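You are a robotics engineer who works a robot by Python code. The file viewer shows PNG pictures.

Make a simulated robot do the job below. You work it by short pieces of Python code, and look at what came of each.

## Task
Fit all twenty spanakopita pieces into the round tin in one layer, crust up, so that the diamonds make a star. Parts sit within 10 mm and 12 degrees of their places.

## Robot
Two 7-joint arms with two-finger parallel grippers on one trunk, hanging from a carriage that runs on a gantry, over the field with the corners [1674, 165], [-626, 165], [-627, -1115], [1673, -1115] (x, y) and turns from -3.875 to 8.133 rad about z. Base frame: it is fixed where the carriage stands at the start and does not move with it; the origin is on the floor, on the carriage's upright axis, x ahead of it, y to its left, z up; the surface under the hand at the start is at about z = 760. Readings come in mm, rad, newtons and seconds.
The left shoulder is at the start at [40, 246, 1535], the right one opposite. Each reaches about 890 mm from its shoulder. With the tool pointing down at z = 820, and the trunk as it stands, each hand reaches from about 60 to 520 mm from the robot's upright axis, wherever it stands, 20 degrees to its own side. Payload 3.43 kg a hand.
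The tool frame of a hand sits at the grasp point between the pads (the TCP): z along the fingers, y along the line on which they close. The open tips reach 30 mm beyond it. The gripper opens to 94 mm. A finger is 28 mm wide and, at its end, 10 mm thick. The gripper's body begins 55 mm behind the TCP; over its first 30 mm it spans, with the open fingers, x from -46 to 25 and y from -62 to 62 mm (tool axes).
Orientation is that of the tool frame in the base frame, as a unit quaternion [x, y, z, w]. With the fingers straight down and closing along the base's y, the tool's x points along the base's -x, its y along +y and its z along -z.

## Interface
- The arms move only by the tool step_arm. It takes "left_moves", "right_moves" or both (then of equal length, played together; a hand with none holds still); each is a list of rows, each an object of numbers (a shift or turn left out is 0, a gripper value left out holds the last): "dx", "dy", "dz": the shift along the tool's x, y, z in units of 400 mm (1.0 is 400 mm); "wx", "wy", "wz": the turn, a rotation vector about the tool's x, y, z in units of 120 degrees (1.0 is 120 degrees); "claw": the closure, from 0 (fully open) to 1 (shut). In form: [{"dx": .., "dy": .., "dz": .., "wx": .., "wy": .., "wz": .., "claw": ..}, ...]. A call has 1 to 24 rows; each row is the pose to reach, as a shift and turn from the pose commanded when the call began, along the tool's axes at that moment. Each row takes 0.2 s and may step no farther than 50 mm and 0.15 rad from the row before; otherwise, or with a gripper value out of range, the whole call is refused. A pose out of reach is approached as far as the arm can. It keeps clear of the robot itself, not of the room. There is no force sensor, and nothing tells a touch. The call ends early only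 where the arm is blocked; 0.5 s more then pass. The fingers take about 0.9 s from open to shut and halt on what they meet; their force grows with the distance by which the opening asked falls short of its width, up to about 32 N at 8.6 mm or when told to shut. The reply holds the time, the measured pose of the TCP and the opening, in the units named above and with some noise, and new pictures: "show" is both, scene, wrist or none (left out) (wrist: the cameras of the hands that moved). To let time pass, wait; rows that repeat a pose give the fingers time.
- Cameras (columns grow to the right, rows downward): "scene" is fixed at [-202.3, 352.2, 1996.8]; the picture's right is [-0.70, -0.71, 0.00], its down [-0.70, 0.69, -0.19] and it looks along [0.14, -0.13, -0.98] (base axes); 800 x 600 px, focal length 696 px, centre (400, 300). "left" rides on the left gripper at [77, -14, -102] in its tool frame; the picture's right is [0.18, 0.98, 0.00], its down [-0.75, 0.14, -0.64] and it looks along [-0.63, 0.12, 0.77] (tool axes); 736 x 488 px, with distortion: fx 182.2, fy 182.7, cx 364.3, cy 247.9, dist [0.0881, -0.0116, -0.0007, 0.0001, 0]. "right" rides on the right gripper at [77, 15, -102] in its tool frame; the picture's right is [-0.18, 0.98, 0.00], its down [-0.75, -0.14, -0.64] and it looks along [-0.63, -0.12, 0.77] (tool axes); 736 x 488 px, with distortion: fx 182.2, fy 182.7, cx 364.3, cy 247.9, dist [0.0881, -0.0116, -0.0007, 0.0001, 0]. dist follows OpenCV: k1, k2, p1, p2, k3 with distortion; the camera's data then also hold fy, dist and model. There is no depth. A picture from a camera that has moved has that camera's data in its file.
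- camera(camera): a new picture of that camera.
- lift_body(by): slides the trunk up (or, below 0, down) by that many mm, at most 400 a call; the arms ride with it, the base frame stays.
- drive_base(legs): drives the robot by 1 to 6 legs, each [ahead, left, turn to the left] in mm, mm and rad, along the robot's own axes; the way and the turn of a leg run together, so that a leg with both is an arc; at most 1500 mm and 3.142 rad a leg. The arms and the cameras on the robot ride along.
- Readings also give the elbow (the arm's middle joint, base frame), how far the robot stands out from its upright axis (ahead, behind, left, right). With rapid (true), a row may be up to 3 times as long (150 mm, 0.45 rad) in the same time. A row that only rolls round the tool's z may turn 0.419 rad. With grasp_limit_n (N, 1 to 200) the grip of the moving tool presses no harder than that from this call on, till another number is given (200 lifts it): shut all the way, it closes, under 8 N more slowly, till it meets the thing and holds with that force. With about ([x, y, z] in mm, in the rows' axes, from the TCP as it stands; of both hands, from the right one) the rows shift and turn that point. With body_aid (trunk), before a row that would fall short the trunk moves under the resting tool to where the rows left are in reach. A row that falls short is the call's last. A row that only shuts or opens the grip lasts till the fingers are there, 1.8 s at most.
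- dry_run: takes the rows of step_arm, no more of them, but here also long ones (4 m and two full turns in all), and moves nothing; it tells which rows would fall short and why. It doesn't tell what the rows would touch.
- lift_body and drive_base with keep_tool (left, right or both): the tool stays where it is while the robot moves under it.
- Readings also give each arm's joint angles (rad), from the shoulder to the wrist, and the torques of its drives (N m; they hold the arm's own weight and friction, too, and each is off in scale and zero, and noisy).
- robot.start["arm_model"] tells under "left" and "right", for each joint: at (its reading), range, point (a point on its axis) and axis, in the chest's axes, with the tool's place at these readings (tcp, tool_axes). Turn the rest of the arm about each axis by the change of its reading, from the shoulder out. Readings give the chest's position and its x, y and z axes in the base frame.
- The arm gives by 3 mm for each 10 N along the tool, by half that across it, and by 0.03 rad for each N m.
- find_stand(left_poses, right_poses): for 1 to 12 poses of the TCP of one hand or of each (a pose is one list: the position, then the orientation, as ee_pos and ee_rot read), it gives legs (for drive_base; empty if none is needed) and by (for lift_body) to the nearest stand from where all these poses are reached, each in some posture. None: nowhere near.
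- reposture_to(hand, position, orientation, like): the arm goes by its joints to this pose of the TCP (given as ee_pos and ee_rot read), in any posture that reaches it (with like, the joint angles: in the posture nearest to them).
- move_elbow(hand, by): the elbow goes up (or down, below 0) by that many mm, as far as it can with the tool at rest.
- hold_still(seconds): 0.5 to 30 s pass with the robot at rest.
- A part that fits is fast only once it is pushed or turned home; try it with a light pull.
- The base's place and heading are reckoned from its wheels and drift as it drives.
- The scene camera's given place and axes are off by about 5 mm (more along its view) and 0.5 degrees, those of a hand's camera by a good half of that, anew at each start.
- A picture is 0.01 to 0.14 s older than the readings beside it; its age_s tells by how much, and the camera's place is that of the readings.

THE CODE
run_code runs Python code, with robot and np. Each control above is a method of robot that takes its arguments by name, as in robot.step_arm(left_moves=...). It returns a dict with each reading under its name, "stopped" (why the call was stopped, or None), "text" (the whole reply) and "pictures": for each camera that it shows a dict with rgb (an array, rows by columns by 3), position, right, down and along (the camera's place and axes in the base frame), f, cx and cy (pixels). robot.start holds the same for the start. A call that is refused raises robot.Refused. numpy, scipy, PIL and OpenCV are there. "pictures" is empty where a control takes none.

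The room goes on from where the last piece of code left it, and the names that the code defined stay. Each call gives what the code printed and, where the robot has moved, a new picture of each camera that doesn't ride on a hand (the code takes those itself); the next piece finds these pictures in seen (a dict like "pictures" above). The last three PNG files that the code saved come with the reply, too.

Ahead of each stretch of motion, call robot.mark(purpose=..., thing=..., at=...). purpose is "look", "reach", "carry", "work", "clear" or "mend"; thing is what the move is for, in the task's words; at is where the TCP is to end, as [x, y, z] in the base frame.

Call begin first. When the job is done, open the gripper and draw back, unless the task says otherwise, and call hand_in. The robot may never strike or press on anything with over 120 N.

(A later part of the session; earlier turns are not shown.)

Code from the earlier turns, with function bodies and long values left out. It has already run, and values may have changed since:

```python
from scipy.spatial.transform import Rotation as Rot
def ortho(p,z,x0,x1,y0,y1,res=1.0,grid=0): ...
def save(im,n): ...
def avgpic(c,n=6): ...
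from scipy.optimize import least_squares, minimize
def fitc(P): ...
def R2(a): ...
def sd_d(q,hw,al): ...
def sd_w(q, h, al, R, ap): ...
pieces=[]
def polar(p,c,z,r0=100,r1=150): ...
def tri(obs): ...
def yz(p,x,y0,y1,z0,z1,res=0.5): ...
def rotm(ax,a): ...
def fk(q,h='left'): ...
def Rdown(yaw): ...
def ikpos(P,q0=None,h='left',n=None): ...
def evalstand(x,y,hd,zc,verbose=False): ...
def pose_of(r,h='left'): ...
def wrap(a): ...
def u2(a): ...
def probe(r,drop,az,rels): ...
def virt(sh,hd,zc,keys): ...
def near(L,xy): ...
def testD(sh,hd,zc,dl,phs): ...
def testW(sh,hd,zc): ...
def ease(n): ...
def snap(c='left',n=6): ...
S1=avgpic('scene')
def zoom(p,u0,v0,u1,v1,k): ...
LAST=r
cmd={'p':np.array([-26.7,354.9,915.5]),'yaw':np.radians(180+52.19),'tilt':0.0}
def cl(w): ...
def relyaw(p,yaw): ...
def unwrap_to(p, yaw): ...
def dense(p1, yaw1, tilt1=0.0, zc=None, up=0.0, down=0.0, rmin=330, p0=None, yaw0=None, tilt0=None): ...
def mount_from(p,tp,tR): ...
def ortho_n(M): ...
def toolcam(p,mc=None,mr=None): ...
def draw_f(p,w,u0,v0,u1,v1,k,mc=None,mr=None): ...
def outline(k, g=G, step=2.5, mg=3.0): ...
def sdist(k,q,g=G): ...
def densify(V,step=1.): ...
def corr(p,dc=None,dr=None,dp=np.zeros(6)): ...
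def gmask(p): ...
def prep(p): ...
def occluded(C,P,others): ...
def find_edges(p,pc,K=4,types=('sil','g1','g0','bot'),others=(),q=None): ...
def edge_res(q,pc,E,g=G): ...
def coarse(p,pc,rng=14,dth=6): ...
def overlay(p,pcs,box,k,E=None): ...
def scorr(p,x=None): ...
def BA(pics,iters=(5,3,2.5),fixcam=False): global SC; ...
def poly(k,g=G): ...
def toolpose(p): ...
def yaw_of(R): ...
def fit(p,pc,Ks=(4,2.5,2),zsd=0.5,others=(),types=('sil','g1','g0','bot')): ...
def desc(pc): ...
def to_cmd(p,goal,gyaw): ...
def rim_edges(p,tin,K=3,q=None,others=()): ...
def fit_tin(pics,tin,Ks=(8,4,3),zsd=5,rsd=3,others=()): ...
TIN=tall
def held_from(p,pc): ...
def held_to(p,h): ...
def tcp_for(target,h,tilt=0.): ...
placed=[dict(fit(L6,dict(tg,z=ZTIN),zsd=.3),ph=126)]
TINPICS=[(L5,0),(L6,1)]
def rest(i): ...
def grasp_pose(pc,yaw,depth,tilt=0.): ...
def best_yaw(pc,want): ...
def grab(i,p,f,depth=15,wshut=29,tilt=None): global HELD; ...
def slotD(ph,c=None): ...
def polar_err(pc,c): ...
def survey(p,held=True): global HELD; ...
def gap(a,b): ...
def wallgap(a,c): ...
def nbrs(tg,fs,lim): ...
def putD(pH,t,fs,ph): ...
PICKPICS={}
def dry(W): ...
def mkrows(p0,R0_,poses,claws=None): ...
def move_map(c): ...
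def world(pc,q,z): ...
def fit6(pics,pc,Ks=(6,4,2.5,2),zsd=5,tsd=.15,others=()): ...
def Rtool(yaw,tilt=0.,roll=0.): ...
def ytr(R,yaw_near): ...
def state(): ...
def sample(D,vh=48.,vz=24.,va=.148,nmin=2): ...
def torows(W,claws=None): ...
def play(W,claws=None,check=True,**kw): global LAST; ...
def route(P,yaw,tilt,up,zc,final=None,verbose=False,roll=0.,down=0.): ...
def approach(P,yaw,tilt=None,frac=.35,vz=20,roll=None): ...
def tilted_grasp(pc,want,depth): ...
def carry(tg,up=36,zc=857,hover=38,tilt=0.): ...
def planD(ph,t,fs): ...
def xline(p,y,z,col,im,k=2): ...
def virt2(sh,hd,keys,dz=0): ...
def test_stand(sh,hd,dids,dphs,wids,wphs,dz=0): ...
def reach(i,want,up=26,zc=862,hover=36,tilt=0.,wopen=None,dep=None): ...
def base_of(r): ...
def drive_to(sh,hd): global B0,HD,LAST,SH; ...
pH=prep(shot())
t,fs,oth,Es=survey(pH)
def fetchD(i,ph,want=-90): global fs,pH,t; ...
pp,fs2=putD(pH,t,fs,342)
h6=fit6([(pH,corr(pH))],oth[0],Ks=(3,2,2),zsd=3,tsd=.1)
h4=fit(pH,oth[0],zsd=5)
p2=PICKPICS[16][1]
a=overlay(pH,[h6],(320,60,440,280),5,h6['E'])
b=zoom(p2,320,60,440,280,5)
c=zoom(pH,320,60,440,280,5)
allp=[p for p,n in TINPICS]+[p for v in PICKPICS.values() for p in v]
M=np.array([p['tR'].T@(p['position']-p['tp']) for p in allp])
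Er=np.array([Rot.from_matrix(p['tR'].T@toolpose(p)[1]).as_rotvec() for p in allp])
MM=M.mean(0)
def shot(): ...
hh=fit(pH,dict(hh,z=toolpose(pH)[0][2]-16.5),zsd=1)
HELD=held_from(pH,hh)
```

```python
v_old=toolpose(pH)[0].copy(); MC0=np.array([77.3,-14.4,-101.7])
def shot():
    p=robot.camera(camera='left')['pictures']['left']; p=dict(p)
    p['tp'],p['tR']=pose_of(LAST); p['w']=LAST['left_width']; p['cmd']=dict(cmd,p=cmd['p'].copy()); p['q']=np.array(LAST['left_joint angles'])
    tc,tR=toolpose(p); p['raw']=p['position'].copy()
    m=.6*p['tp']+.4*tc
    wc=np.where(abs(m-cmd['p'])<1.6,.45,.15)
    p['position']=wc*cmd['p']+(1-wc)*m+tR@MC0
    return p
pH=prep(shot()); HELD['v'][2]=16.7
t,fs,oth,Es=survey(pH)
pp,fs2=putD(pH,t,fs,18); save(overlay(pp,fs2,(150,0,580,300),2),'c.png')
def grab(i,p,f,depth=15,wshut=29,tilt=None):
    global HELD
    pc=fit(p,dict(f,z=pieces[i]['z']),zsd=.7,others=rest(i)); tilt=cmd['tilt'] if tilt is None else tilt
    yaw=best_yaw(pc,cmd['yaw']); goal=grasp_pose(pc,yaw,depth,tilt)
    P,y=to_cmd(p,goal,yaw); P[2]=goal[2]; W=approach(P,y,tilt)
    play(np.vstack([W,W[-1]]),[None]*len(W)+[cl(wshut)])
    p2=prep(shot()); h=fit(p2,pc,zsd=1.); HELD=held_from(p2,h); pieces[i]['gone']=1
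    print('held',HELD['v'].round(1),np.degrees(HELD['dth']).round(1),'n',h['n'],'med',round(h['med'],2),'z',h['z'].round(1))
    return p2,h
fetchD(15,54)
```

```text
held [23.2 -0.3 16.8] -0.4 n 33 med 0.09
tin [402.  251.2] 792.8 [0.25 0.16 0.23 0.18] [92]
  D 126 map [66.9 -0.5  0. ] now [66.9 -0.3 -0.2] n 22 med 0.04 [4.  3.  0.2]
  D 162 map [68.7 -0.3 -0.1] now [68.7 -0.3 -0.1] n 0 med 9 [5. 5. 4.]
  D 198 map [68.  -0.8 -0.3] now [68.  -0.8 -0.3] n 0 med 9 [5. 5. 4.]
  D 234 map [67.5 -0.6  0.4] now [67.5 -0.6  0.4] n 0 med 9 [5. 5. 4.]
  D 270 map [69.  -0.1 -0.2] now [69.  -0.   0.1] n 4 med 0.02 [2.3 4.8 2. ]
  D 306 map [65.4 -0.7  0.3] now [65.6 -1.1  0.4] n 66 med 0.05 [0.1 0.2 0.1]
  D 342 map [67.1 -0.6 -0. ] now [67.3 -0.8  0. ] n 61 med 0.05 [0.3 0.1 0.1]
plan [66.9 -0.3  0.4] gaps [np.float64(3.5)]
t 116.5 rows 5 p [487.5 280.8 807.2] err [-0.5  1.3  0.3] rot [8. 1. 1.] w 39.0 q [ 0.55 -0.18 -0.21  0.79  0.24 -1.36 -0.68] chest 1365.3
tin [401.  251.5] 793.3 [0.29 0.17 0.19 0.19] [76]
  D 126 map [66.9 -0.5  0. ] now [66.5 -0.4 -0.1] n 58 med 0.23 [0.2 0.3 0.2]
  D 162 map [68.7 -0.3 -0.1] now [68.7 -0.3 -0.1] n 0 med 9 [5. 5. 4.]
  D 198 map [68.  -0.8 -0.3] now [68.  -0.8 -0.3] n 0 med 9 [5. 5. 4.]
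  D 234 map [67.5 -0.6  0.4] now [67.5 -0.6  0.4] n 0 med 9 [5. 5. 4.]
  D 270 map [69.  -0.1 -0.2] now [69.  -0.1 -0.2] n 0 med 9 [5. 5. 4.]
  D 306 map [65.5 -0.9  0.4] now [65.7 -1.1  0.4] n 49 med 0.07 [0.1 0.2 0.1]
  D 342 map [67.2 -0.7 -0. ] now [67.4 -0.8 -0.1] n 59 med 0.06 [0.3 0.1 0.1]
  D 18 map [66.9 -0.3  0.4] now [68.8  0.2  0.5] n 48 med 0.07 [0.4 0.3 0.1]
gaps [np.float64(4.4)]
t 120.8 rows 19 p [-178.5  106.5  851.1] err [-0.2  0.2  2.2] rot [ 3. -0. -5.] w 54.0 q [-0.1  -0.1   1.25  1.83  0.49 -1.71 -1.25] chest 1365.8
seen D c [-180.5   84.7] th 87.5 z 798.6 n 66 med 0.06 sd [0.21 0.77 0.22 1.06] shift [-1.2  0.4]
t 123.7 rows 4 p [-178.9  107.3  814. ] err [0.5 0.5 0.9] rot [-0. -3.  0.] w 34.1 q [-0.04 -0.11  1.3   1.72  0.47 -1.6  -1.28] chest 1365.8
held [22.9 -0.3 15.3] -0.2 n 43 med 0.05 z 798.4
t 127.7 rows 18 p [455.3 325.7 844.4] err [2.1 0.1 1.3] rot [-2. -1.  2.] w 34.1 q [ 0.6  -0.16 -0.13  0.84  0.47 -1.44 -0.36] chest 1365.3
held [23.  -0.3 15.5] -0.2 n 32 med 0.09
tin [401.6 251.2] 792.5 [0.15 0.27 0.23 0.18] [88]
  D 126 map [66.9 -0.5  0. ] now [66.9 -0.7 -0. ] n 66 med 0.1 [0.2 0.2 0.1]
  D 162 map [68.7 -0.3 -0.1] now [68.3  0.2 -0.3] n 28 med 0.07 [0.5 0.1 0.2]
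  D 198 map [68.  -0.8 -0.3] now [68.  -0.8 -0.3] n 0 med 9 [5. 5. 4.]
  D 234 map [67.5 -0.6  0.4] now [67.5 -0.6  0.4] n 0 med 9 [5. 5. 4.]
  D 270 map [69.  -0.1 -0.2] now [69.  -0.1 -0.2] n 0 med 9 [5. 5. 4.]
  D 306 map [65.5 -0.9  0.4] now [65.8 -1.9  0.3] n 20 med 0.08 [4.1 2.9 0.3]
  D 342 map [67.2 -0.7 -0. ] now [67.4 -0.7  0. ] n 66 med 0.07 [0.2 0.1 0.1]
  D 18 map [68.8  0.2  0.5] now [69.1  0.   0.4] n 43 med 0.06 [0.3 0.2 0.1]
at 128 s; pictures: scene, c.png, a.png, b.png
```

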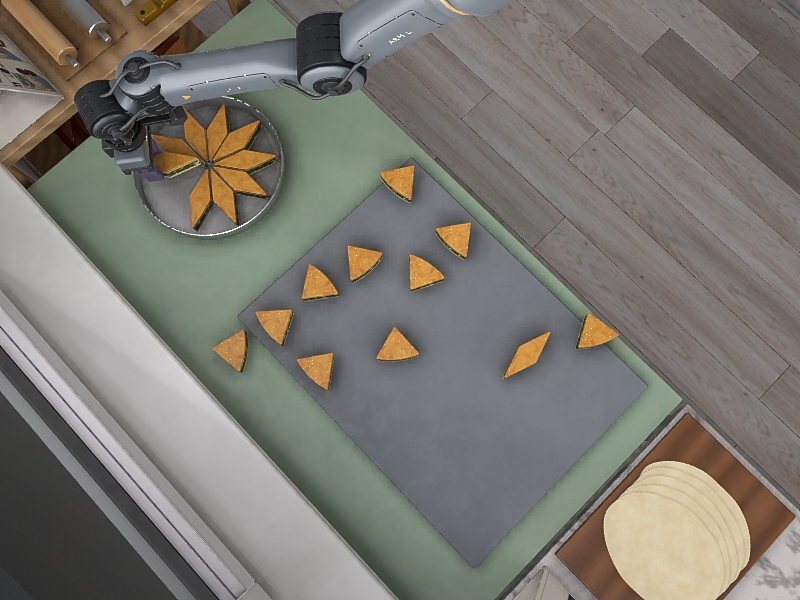

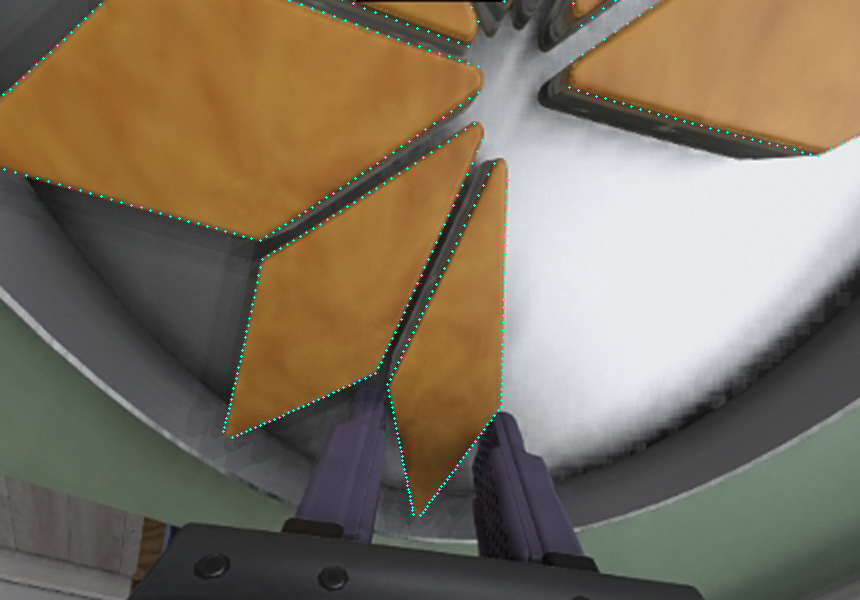

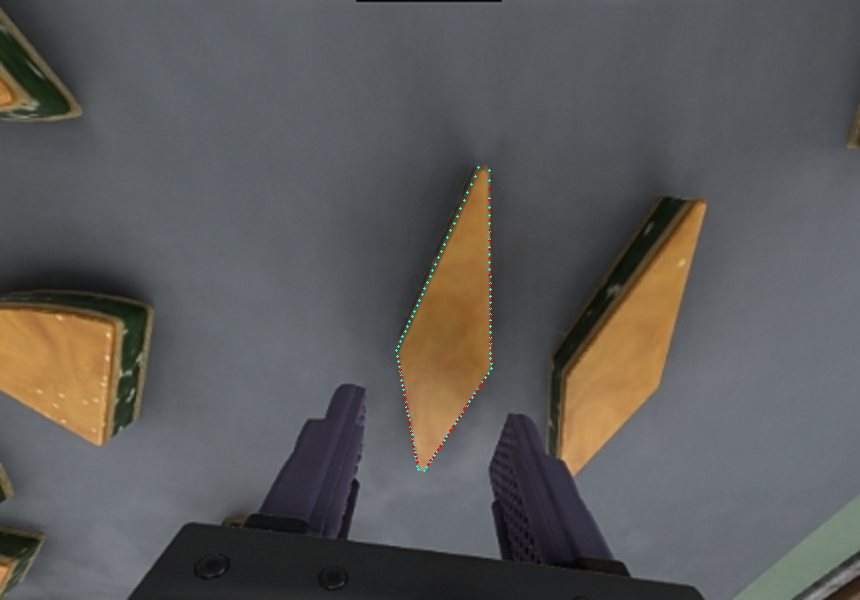

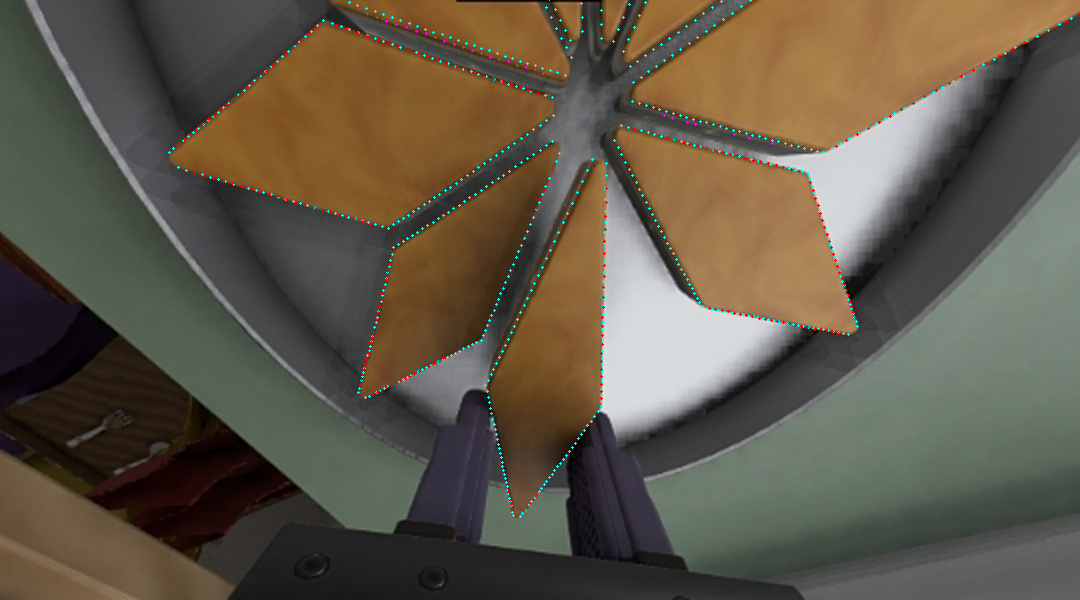

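```python
def refit_held(p,p2=None):
    global HELD
    hs=[]
    for a in ([p] if p2 is None else [p,p2]):
        f=fit(a,held_to(a,HELD),zsd=1.5); hs.append(held_from(a,f)); print('  held',hs[-1]['v'].round(1),np.degrees(hs[-1]['dth']).round(1),f['n'],round(f['med'],2))
    HELD=dict(HELD,v=np.mean([h['v'] for h in hs],0),dth=np.mean([h['dth'] for h in hs]))
refit_held(pH,PICKPICS[15][1])
pp,fs2=putD(pH,t,fs,54); save(overlay(pp,fs2,(150,0,580,300),2),'c.png')
def carry(tg,up=36,zc=862,hover=36,tilt=0.,down=14):
    goal,y=tcp_for(tg,HELD,tilt); P=goal+[0,0,hover]
    if cmd['tilt']==0 and cmd['roll']==0: up=max(up,798+28+HELD['v'][2]+6-cmd['p'][2])
    W=route(P,y,tilt,up,max(zc,P[2]+down),goal,down=down)
    robot.mark(purpose='carry',thing='spanakopita '+('diamond' if tg['k']=='D' else 'wedge'),at=goal.round(1).tolist())
    play(W,check=False)
    return prep(shot())
fetchD(14,90); refit_held(pH,PICKPICS[14][1])
```

```text
held [22.4 -0.1 16.1] -0.3 32 0.06
  held [23.  -0.3 15.1] -0.2 43 0.06
plan [66.9 -0.3 -0.1] gaps [np.float64(3.5)]
t 129.1 rows 5 p [453.4 324.6 806.7] err [-0.2  1.4  1. ] rot [ 0.  0. -2.] w 39.8 q [ 0.64 -0.18 -0.07  0.68  0.4  -1.31 -0.33] chest 1365.3
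tin [401.4 251. ] 792.8 [0.19 0.3  0.19 0.19] [74]
  D 126 map [66.9 -0.6 -0. ] now [66.8 -0.5  0.1] n 100 med 0.12 [0.1 0.1 0.1]
  D 162 map [68.5 -0.  -0.2] now [67.5 -0.  -0.3] n 36 med 0.07 [0.4 0.1 0.2]
  D 198 map [68.  -0.8 -0.3] now [68.  -0.8 -0.3] n 0 med 9 [5. 5. 4.]
  D 234 map [67.5 -0.6  0.4] now [67.5 -0.6  0.4] n 0 med 9 [5. 5. 4.]
  D 270 map [69.  -0.1 -0.2] now [69.  -0.1 -0.2] n 0 med 9 [5. 5. 4.]
  D 306 map [65.5 -0.9  0.4] now [65.4 -0.8  0.3] n 18 med 0.05 [4.1 2.9 0.4]
  D 342 map [67.3 -0.7 -0. ] now [67.2 -0.7  0.1] n 57 med 0.11 [0.2 0.1 0.1]
  D 18 map [69.   0.1  0.4] now [69.2  0.4  0.2] n 53 med 0.06 [0.4 0.2 0.1]
  D 54 map [66.9 -0.3 -0.1] now [67.4  0.6 -0.5] n 32 med 0.07 [0.3 0.6 0.2]
gaps [np.float64(4.2)]
t 133.7 rows 20 p [-251.4  106.1  849.8] err [ 0.2 -0.2  0.9] rot [ 1.  1. -4.] w 54.2 q [-0.06  0.06  1.38  1.64  0.53 -1.7  -1.38] chest 1365.6
seen D c [-252.1   85. ] th 90.3 z 797.8 n 66 med 0.07 sd [0.24 0.74 0.22 1.04] shift [-0.7  0.7]
t 136.8 rows 4 p [-251.2  108.1  815.3] err [1.1 1.2 2.4] rot [1. 4. 2.] w 33.7 q [-0.    0.06  1.42  1.54  0.51 -1.59 -1.4 ] chest 1365.6
held [23.  -0.2 16.9] -0.7 n 44 med 0.08 z 798.3
t 142.1 rows 19 p [401.5 342.3 841.9] err [ 1.3 -0.3 -0.8] rot [ 1. -1. -1.] w 34.2 q [ 0.51 -0.07 -0.09  0.99  0.34 -1.5   0.31] chest 1365.6
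held [23.  -0.2 16.9] -0.7 n 0 med 9
tin [401.7 251. ] 792.6 [0.12 0.29 0.23 0.18] [90]
  D 126 map [66.9 -0.6 -0. ] now [67.  -0.9 -0. ] n 63 med 0.09 [0.3 0.2 0.1]
  D 162 map [68.5 -0.  -0.2] now [68.6  0.1  0. ] n 66 med 0.09 [0.3 0.1 0.1]
  D 198 map [68.  -0.8 -0.3] now [68.  -0.4 -0.4] n 31 med 0.05 [0.4 0.2 0.2]
  D 234 map [67.5 -0.6  0.4] now [67.5 -0.6  0.4] n 0 med 9 [5. 5. 4.]
  D 270 map [69.  -0.1 -0.2] now [69.  -0.1 -0.2] n 0 med 9 [5. 5. 4.]
  D 306 map [65.5 -0.9  0.4] now [65.6 -1.2  1.2] n 3 med 0.07 [4.4 3.6 2.8]
  D 342 map [67.3 -0.7 -0. ] now [67.6 -1.7 -0.2] n 17 med 0.03 [5.  0.2 0.3]
  D 18 map [69.   0.1  0.4] now [69.2  0.3  0.4] n 66 med 0.07 [0.2 0.  0.1]
  D 54 map [67.4  0.6 -0.5] now [67.3  0.2 -0.4] n 66 med 0.06 [0.1 0.3 0.1]
  held [23.  -0.2 16.9] -0.7 0 9
  held [23.3 -0.3 16.5] -0.7 44 0.07
at 142 s; pictures: scene, c.png, a.png, b.png
```

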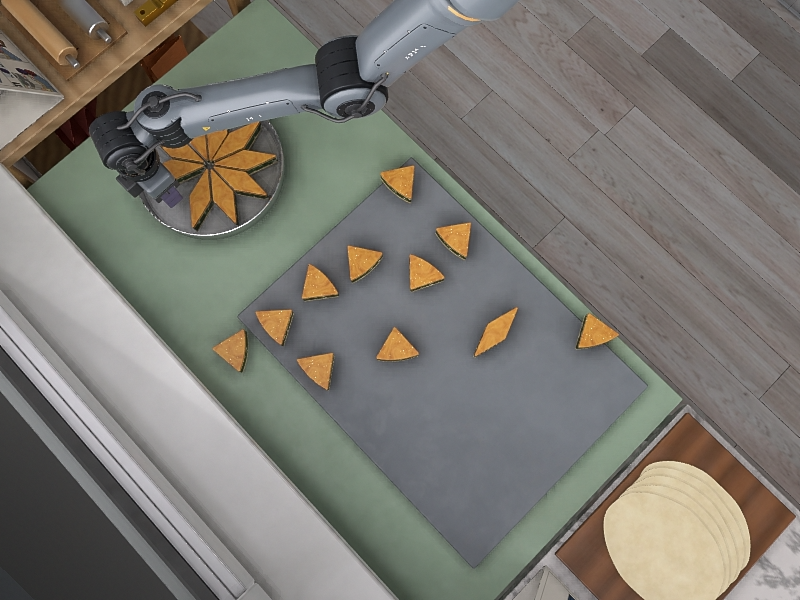

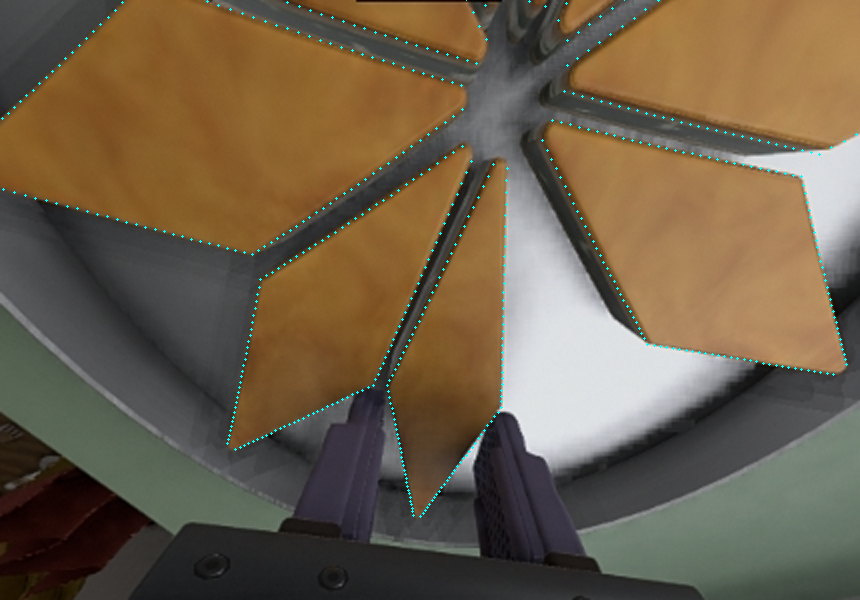

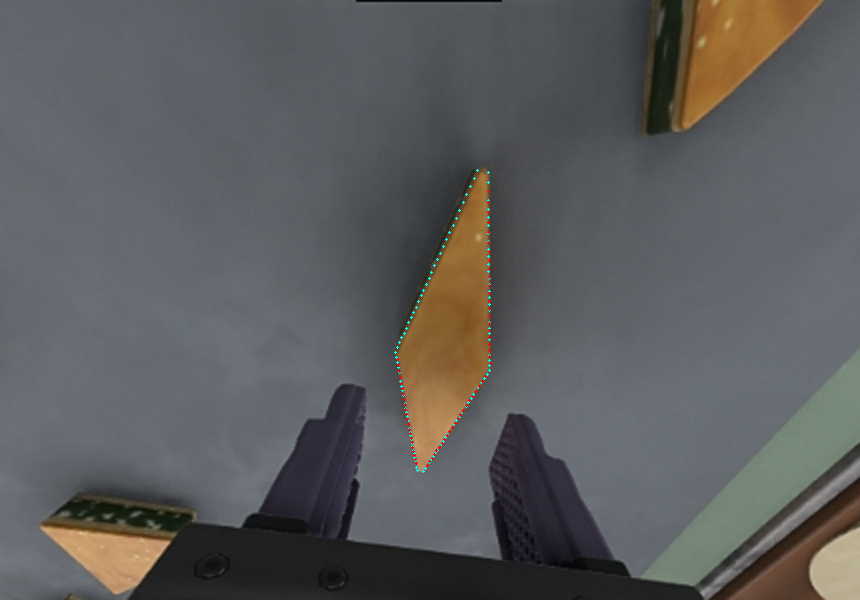

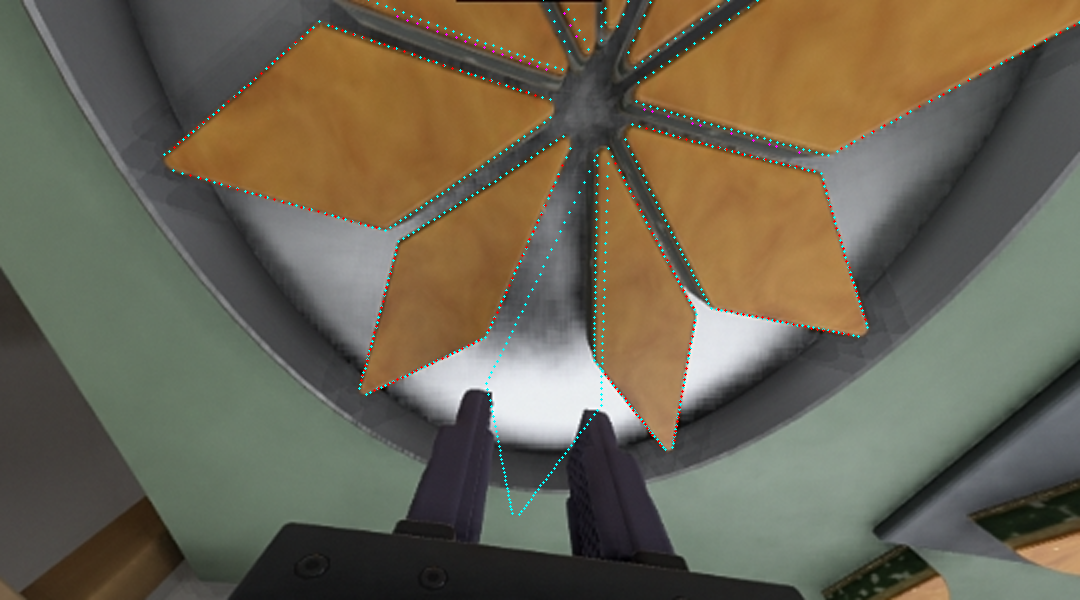

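```python
S3=prep(avgpic('scene',4))
print(LAST['text'])
a=zoom(PICKPICS[14][1],300,50,460,290,4); b=zoom(PICKPICS[15][1],300,50,460,290,4); c=zoom(pH,300,50,460,290,4)
save(np.hstack([a,b,c]),'a.png')
save(np.hstack([ortho(scorr(S1),798,-330,-60,-60,200,.4,50),ortho(scorr(S3),798,-330,-60,-60,200,.4,50)]),'b.png')
```

```text
t: 142.1
left_ee_pos: [401.5, 342.3, 841.9]
left_ee_rot: [0.711, -0.703, 0.0, -0.001]
left_width: 34.2
left_joint angles: [0.513, -0.073, -0.087, 0.991, 0.344, -1.503, 0.307]
left_joint torques: [17.27, -2.14, -0.83, 9.1, 0.05, -0.09, 0.0]
left_elbow: [208.0, 43.6, 1086.3]
right_ee_pos: [802.2, -268.7, 907.8]
right_ee_rot: [0.002, 1.0, 0.0, 0.002]
right_width: 94.1
right_joint angles: [-0.237, -0.113, 0.641, 2.105, 0.192, -1.85, 0.216]
right_joint torques: [3.35, 3.34, 0.44, 8.19, -0.02, 0.02, 0.05]
right_elbow: [468.2, -394.7, 1030.8]
left joints allow a turn about the tool's z of: [6.109, -4.887]
trunk travel left (down, up): [-518.0, 263.0]
robot x, y, heading: [282.5, -272.3, 1.046]
stands out: [636.0, 94.0, 308.0, 504.0]
chest position: [281.6, -267.4, 1365.6]
chest axes: [[0.5012, 0.8653, 0.0001], [-0.8653, 0.5012, 0.0], [0.0, -0.0001, 1.0]]
at 142 s; pictures: a.png, b.png
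```

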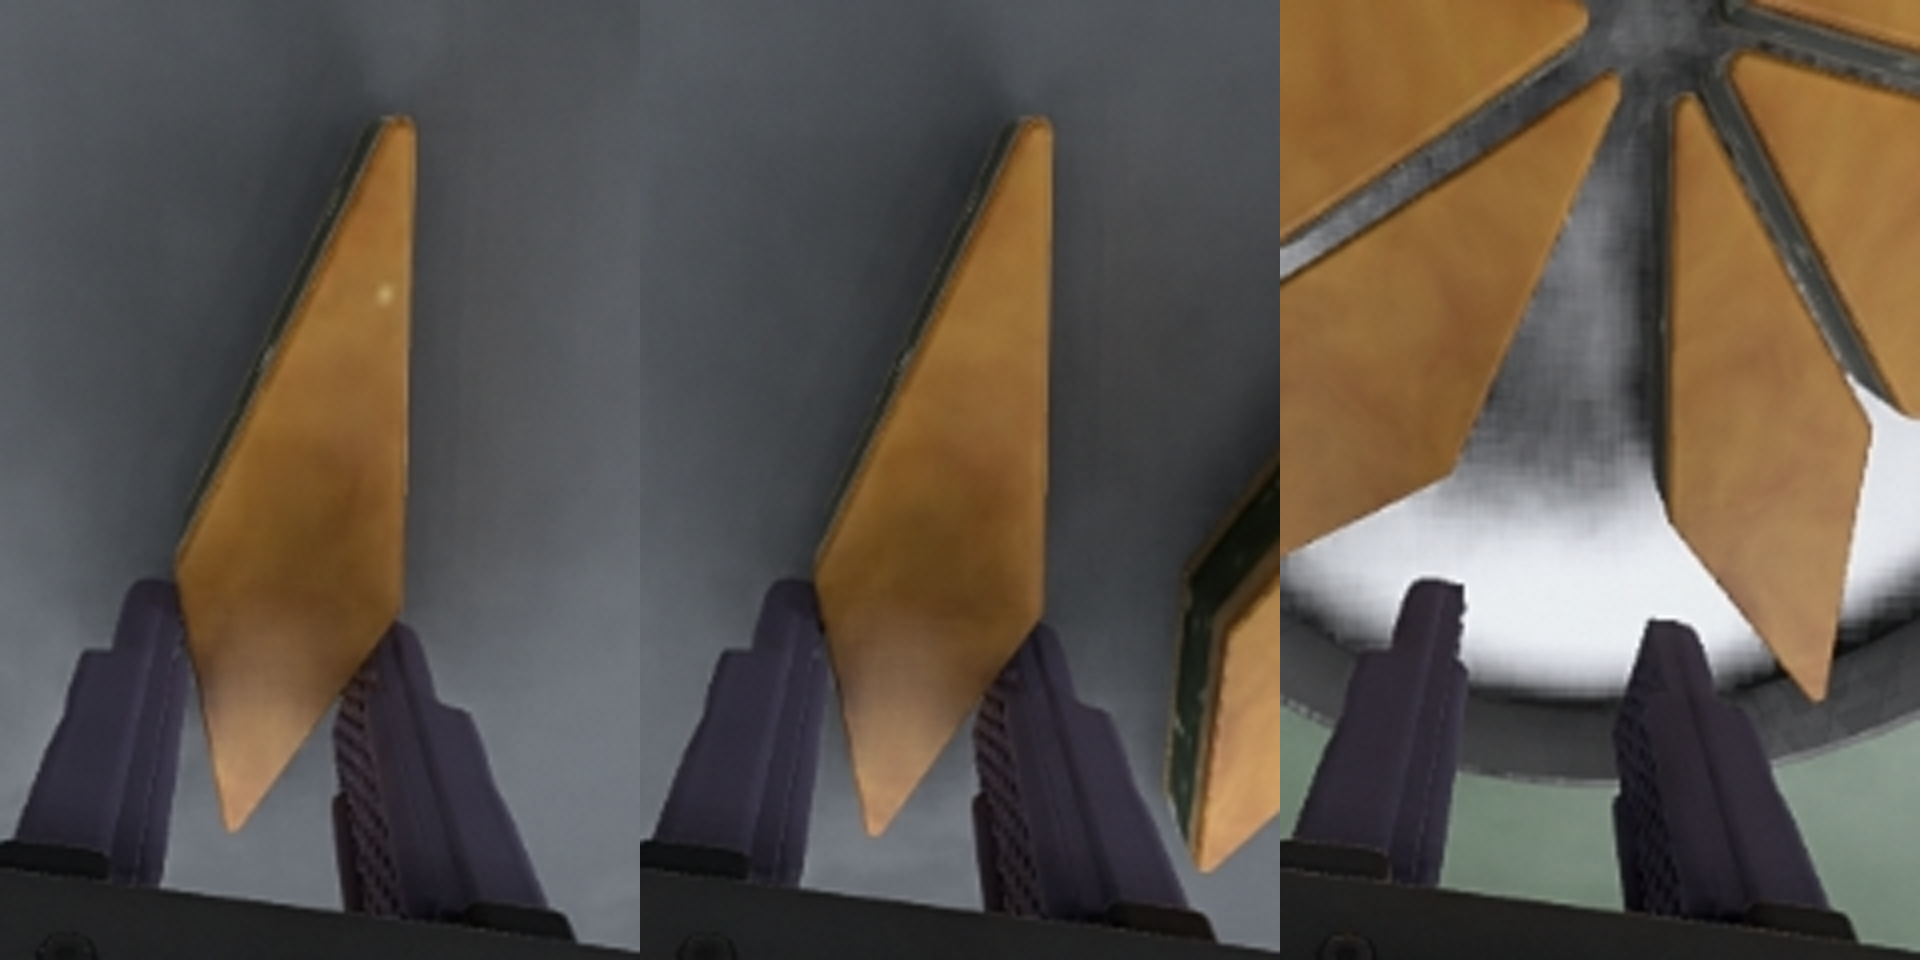

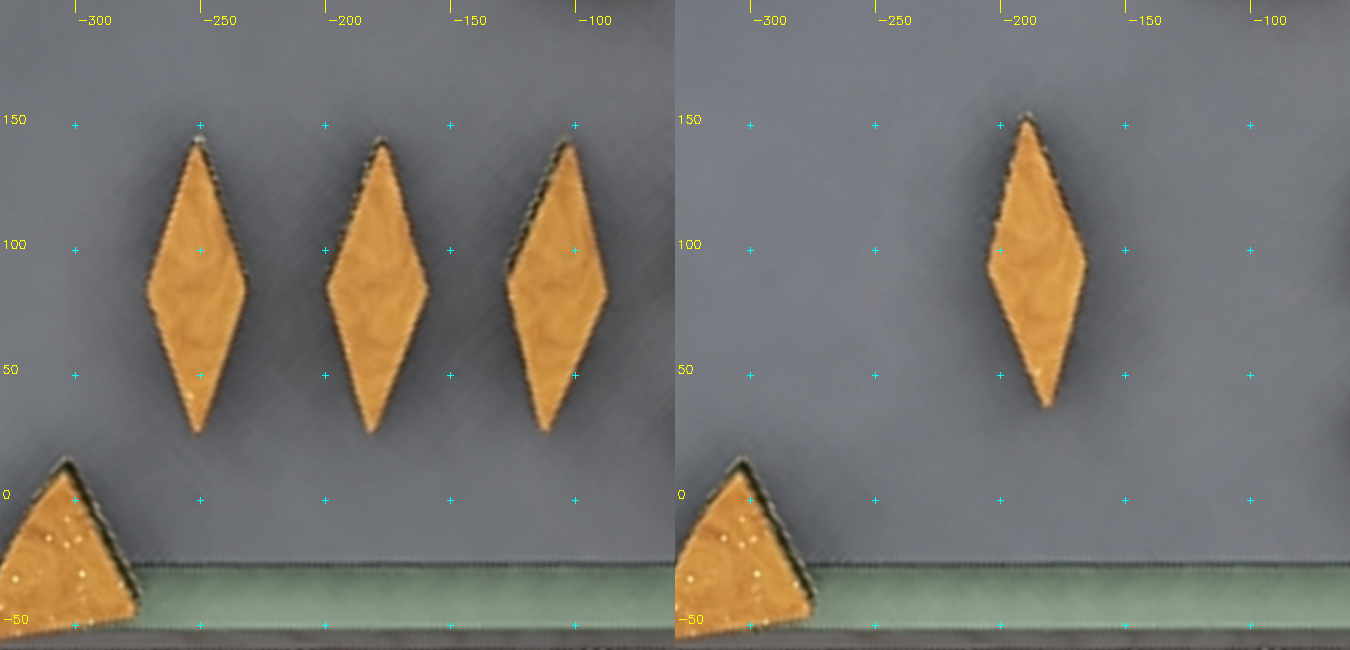

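```python
def scene_fit(S,pc):
    q=dict(scorr(S)); pc=dict(pc)
    for K in (3,2,1.5):
        E=find_edges(S,pc,K,('sil',),(),q)
        s=least_squares(lambda x:edge_res(q,dict(pc,c=x[:2],th=x[2]/50),E),[*pc['c'],pc['th']*50],loss='soft_l1',f_scale=.3); pc.update(c=s.x[:2],th=s.x[2]/50)
    return pc
pieces[14].update(c=np.array([-185.,94]),th=np.radians(94),gone=0)
pieces[14]=scene_fit(S3,pieces[14]); print(desc(pieces[14]))
def reach(i,want,up=26,zc=862,hover=36,tilt=0.,wopen=None,dep=None,purpose='reach',**kw):
    pc=pieces[i]; yaw=best_yaw(pc,want); dep=dep or (15 if pc['k']=='D' else 8)
    g=grasp_pose(pc,yaw,dep,tilt); P=g+[0,0,hover]
    W=route(P,yaw,tilt,up,zc,g)
    wopen=wopen or (54 if pc['k']=='D' else 76)
    k=int(np.argmax(W[:,2]>=cmd['p'][2]+up-1))+1
    robot.mark(purpose=purpose,thing='spanakopita '+('diamond' if pc['k']=='D' else 'wedge'),at=g.round(1).tolist())
    play(W,[None]*k+[cl(wopen)]*(len(W)-k),check=False,**kw)
    p=prep(shot()); f=fit(p,coarse(p,pc,8,4.5),zsd=3,others=rest(i)); print('seen',desc(f),'shift',(f['c']-pc['c']).round(1)); PICKPICS[i]=[p]
    return p,f
p,f=reach(14,np.radians(-90),up=0,zc=856,purpose='mend',grasp_limit_n=200)
assert f['n']>30 and f['med']<.3 and abs(f['z']-798)<3
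p2,h=grab(14,p,f,depth=16,wshut=30); PICKPICS[14].append(p2)
save(np.hstack([overlay(p,[f],(280,30,480,290),3,f['E']),overlay(p2,[h],(280,30,480,290),3,h['E'])]),'a.png')
```

```text
D c [-185.2   93.9] th 94.1 z 797.9 n None med 0.00 sd 0
t 145.7 rows 16 p [-187.4  115.6  852.1] err [-0.6 -0.2  3.2] rot [ 3. -6. -4.] w 54.4 q [-0.03 -0.1   1.38  1.81  0.12 -1.7  -0.9 ] chest 1365.6
seen D c [-185.5   94.9] th 94.0 z 798.2 n 66 med 0.07 sd [0.27 0.72 0.22 1.04] shift [-0.2  1. ]
t 148.3 rows 4 p [-187.1  116.4  814.4] err [-0.1 -0.5  2.4] rot [6. 0. 2.] w 33.6 q [-0.02 -0.1   1.38  1.7   0.12 -1.6  -0.9 ] chest 1365.6
held [22.6 -0.3 15.6] -0.4 n 44 med 0.04 z 798.5
at 148 s; pictures: scene, a.png
```

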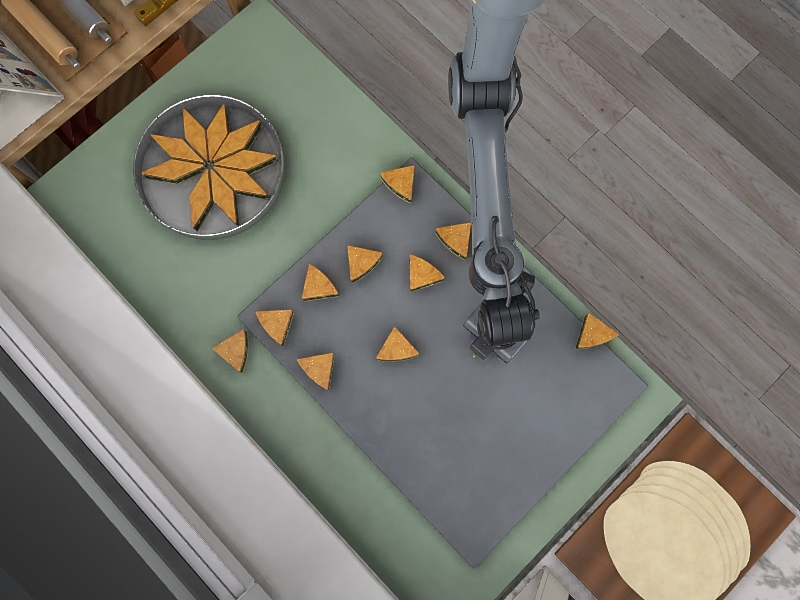

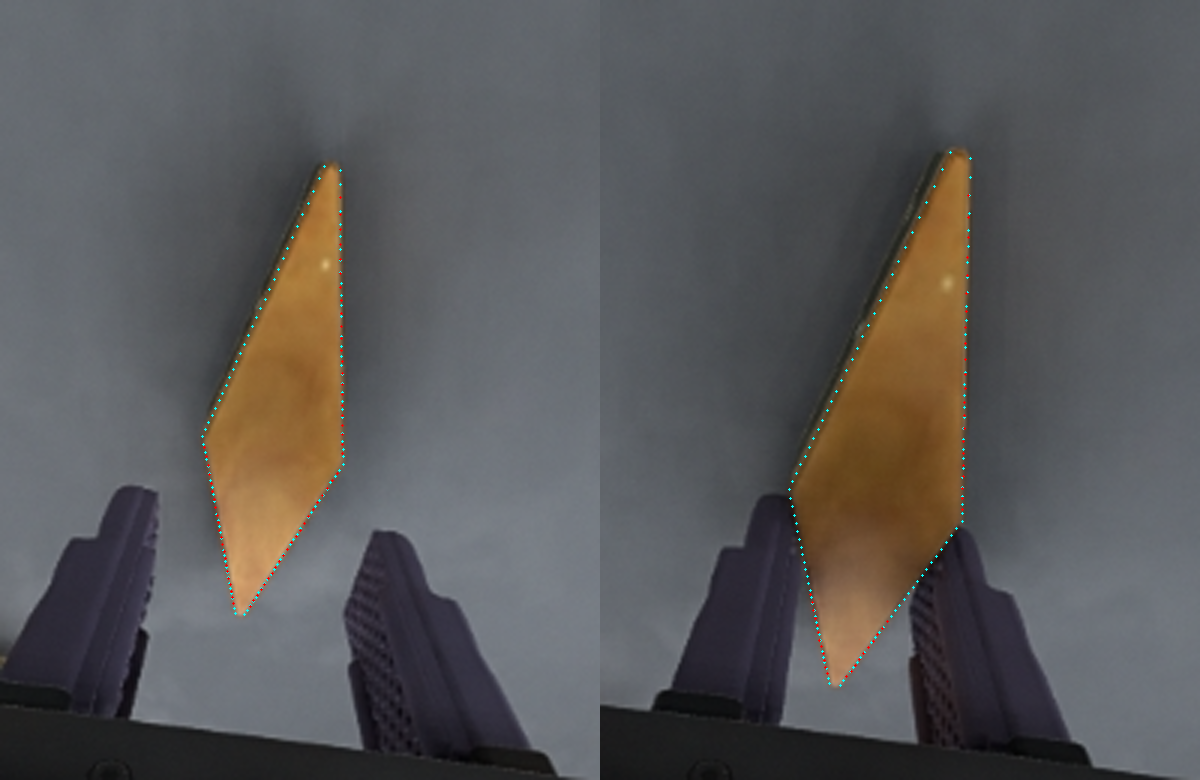

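```python
pH=carry(slotD(90)); t,fs,oth,Es=survey(pH); refit_held(pH,PICKPICS[14][1])
save(overlay(pH,fs+oth,(100,0,640,300),2.5,[e for a in fs+oth for e in a['E']]),'b.png')
planD(90,t,fs)
```

```text
t 152.5 rows 18 p [401.6 343.3 842.1] err [1.3 1.  0.7] rot [-1.  4.  3.] w 33.6 q [ 0.52 -0.07 -0.09  0.98  0.3  -1.51  0.35] chest 1365.6
held [22.8 -0.3 15.6] -0.2 n 17 med 0.06
tin [401.3 251. ] 792.8 [0.12 0.28 0.23 0.18] [91]
  D 126 map [66.9 -0.6 -0. ] now [67.2 -0.9  0. ] n 64 med 0.12 [0.3 0.2 0.1]
  D 162 map [68.5 -0.  -0.2] now [68.7  0.   0.1] n 69 med 0.08 [0.2 0.1 0.1]
  D 198 map [68.  -0.8 -0.3] now [68.  -0.5 -0.4] n 32 med 0.07 [0.4 0.1 0.2]
  D 234 map [67.5 -0.6  0.4] now [67.5 -0.6  0.4] n 0 med 9 [5. 5. 4.]
  D 270 map [69.  -0.1 -0.2] now [69.  -0.1 -0.2] n 0 med 9 [5. 5. 4.]
  D 306 map [65.5 -0.9  0.4] now [65.4 -0.7 -0.1] n 5 med 0.02 [4.3 3.5 2.6]
  D 342 map [67.3 -0.7 -0. ] now [67.6 -1.5  0.1] n 18 med 0.08 [5.  0.2 0.3]
  D 18 map [69.   0.1  0.4] now [69.3  0.5  0.5] n 66 med 0.05 [0.2 0.  0.1]
  D 54 map [67.4  0.6 -0.5] now [67.4  0.4 -0.3] n 55 med 0.08 [0.2 0.3 0.1]
  held [22.8 -0.3 15.6] -0.2 17 0.06
  held [23.  -0.4 15.2] -0.3 44 0.05
plan [67.5 -0.1  0. ] gaps [np.float64(2.7), np.float64(2.8)]
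at 153 s; pictures: scene, b.png
```

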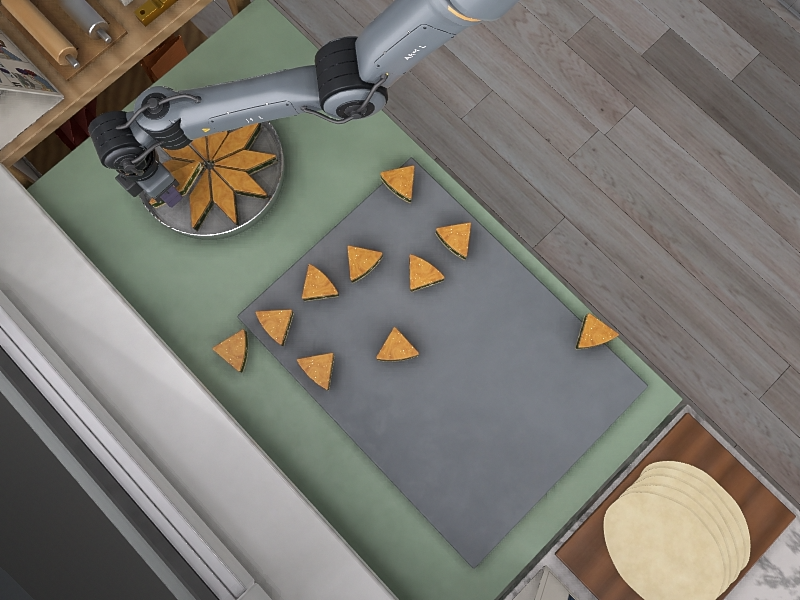

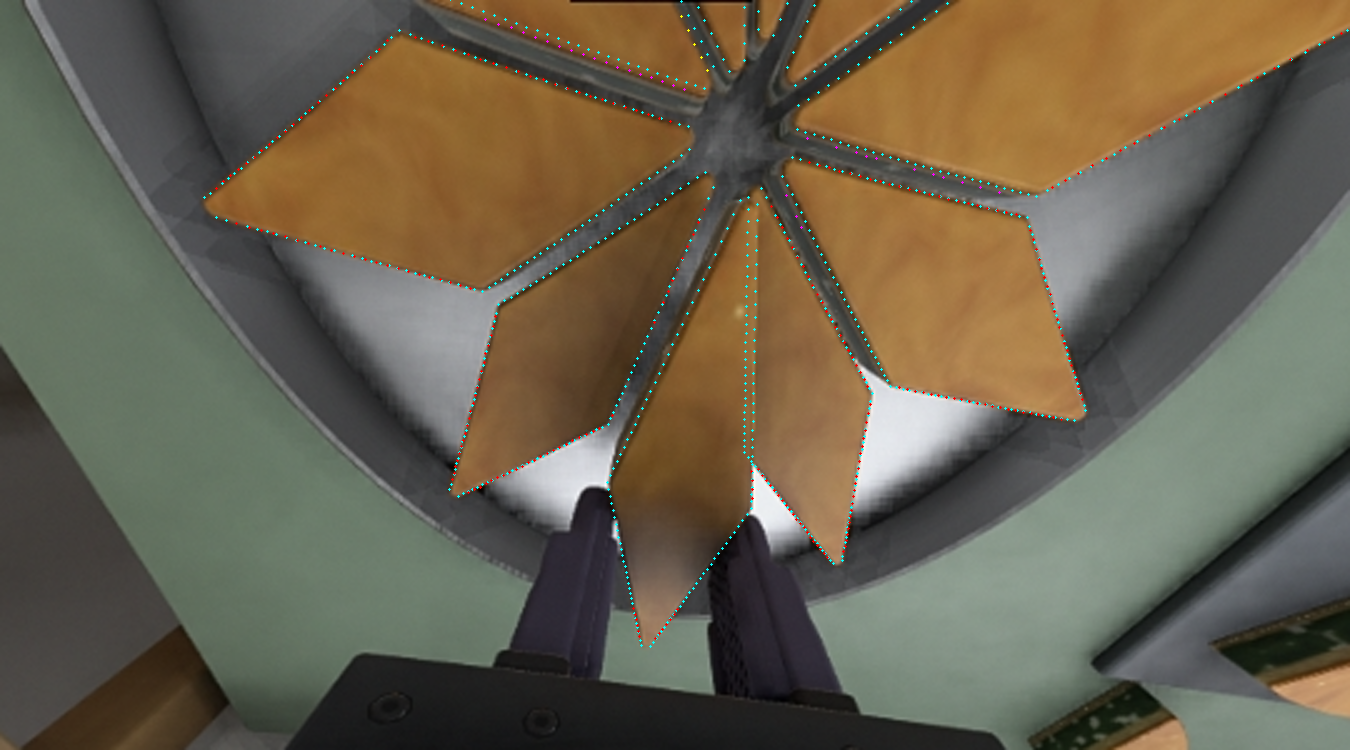

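```python
RC=68.0
pp,fs2=putD(pH,t,fs,90); save(overlay(pp,fs2,(150,0,580,300),3),'c.png')
print([(p['ph'],polar_err(p,TIN['c']).tolist()) for p in placed])
```

```text
plan [68.3 -0.1  0. ] gaps [np.float64(3.0), np.float64(3.1)]
t 154.0 rows 5 p [400.3 342.7 805.9] err [-0.1  1.   0.4] rot [-1.  7.  3.] w 38.7 q [ 0.55 -0.08 -0.05  0.84  0.26 -1.38  0.35] chest 1365.6
tin [401.9 250.6] 793.0 [0.1  0.35 0.19 0.19] [75]
  D 126 map [67.  -0.7 -0. ] now [66.8 -0.5  0.1] n 44 med 0.11 [0.3 0.3 0.2]
  D 162 map [68.6 -0.  -0. ] now [68.6  0.2  0. ] n 93 med 0.14 [0.2 0.  0.1]
  D 198 map [68.  -0.7 -0.4] now [68.4 -0.3 -0.3] n 53 med 0.06 [0.3 0.1 0.2]
  D 234 map [67.5 -0.6  0.4] now [67.5 -0.6  0.4] n 0 med 9 [5. 5. 4.]
  D 270 map [69.  -0.1 -0.2] now [69.  -0.1 -0.2] n 0 med 9 [5. 5. 4.]
  D 306 map [65.5 -0.9  0.4] now [65.5 -0.9  0.4] n 0 med 9 [5. 5. 4.]
  D 342 map [67.3 -0.7 -0. ] now [67.3 -0.6  0.1] n 17 med 0.05 [5.  0.4 0.5]
  D 18 map [69.1  0.3  0.5] now [69.1  0.2  0.4] n 53 med 0.11 [0.2 0.  0.1]
  D 54 map [67.4  0.5 -0.4] now [67.3  0.4 -0.5] n 59 med 0.08 [0.2 0.3 0.1]
  D 90 map [68.3 -0.1  0. ] now [70.3  1.7 -0.6] n 34 med 0.06 [0.2 0.6 0.2]
gaps [np.float64(1.5), np.float64(5.6)]
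[(126, [67.0, -0.7, -0.0]), (162, [68.6, -0.0, -0.0]), (198, [68.0, -0.7, -0.4]), (234, [67.5, -0.6, 0.4]), (270, [69.0, -0.1, -0.2]), (306, [65.5, -0.9, 0.4]), (342, [67.3, -0.7, -0.0]), (18, [69.1, 0.3, 0.5]), (54, [67.4, 0.5, -0.4]), (90, [70.3, 1.7, -0.6])]
at 154 s; pictures: scene, c.png
```

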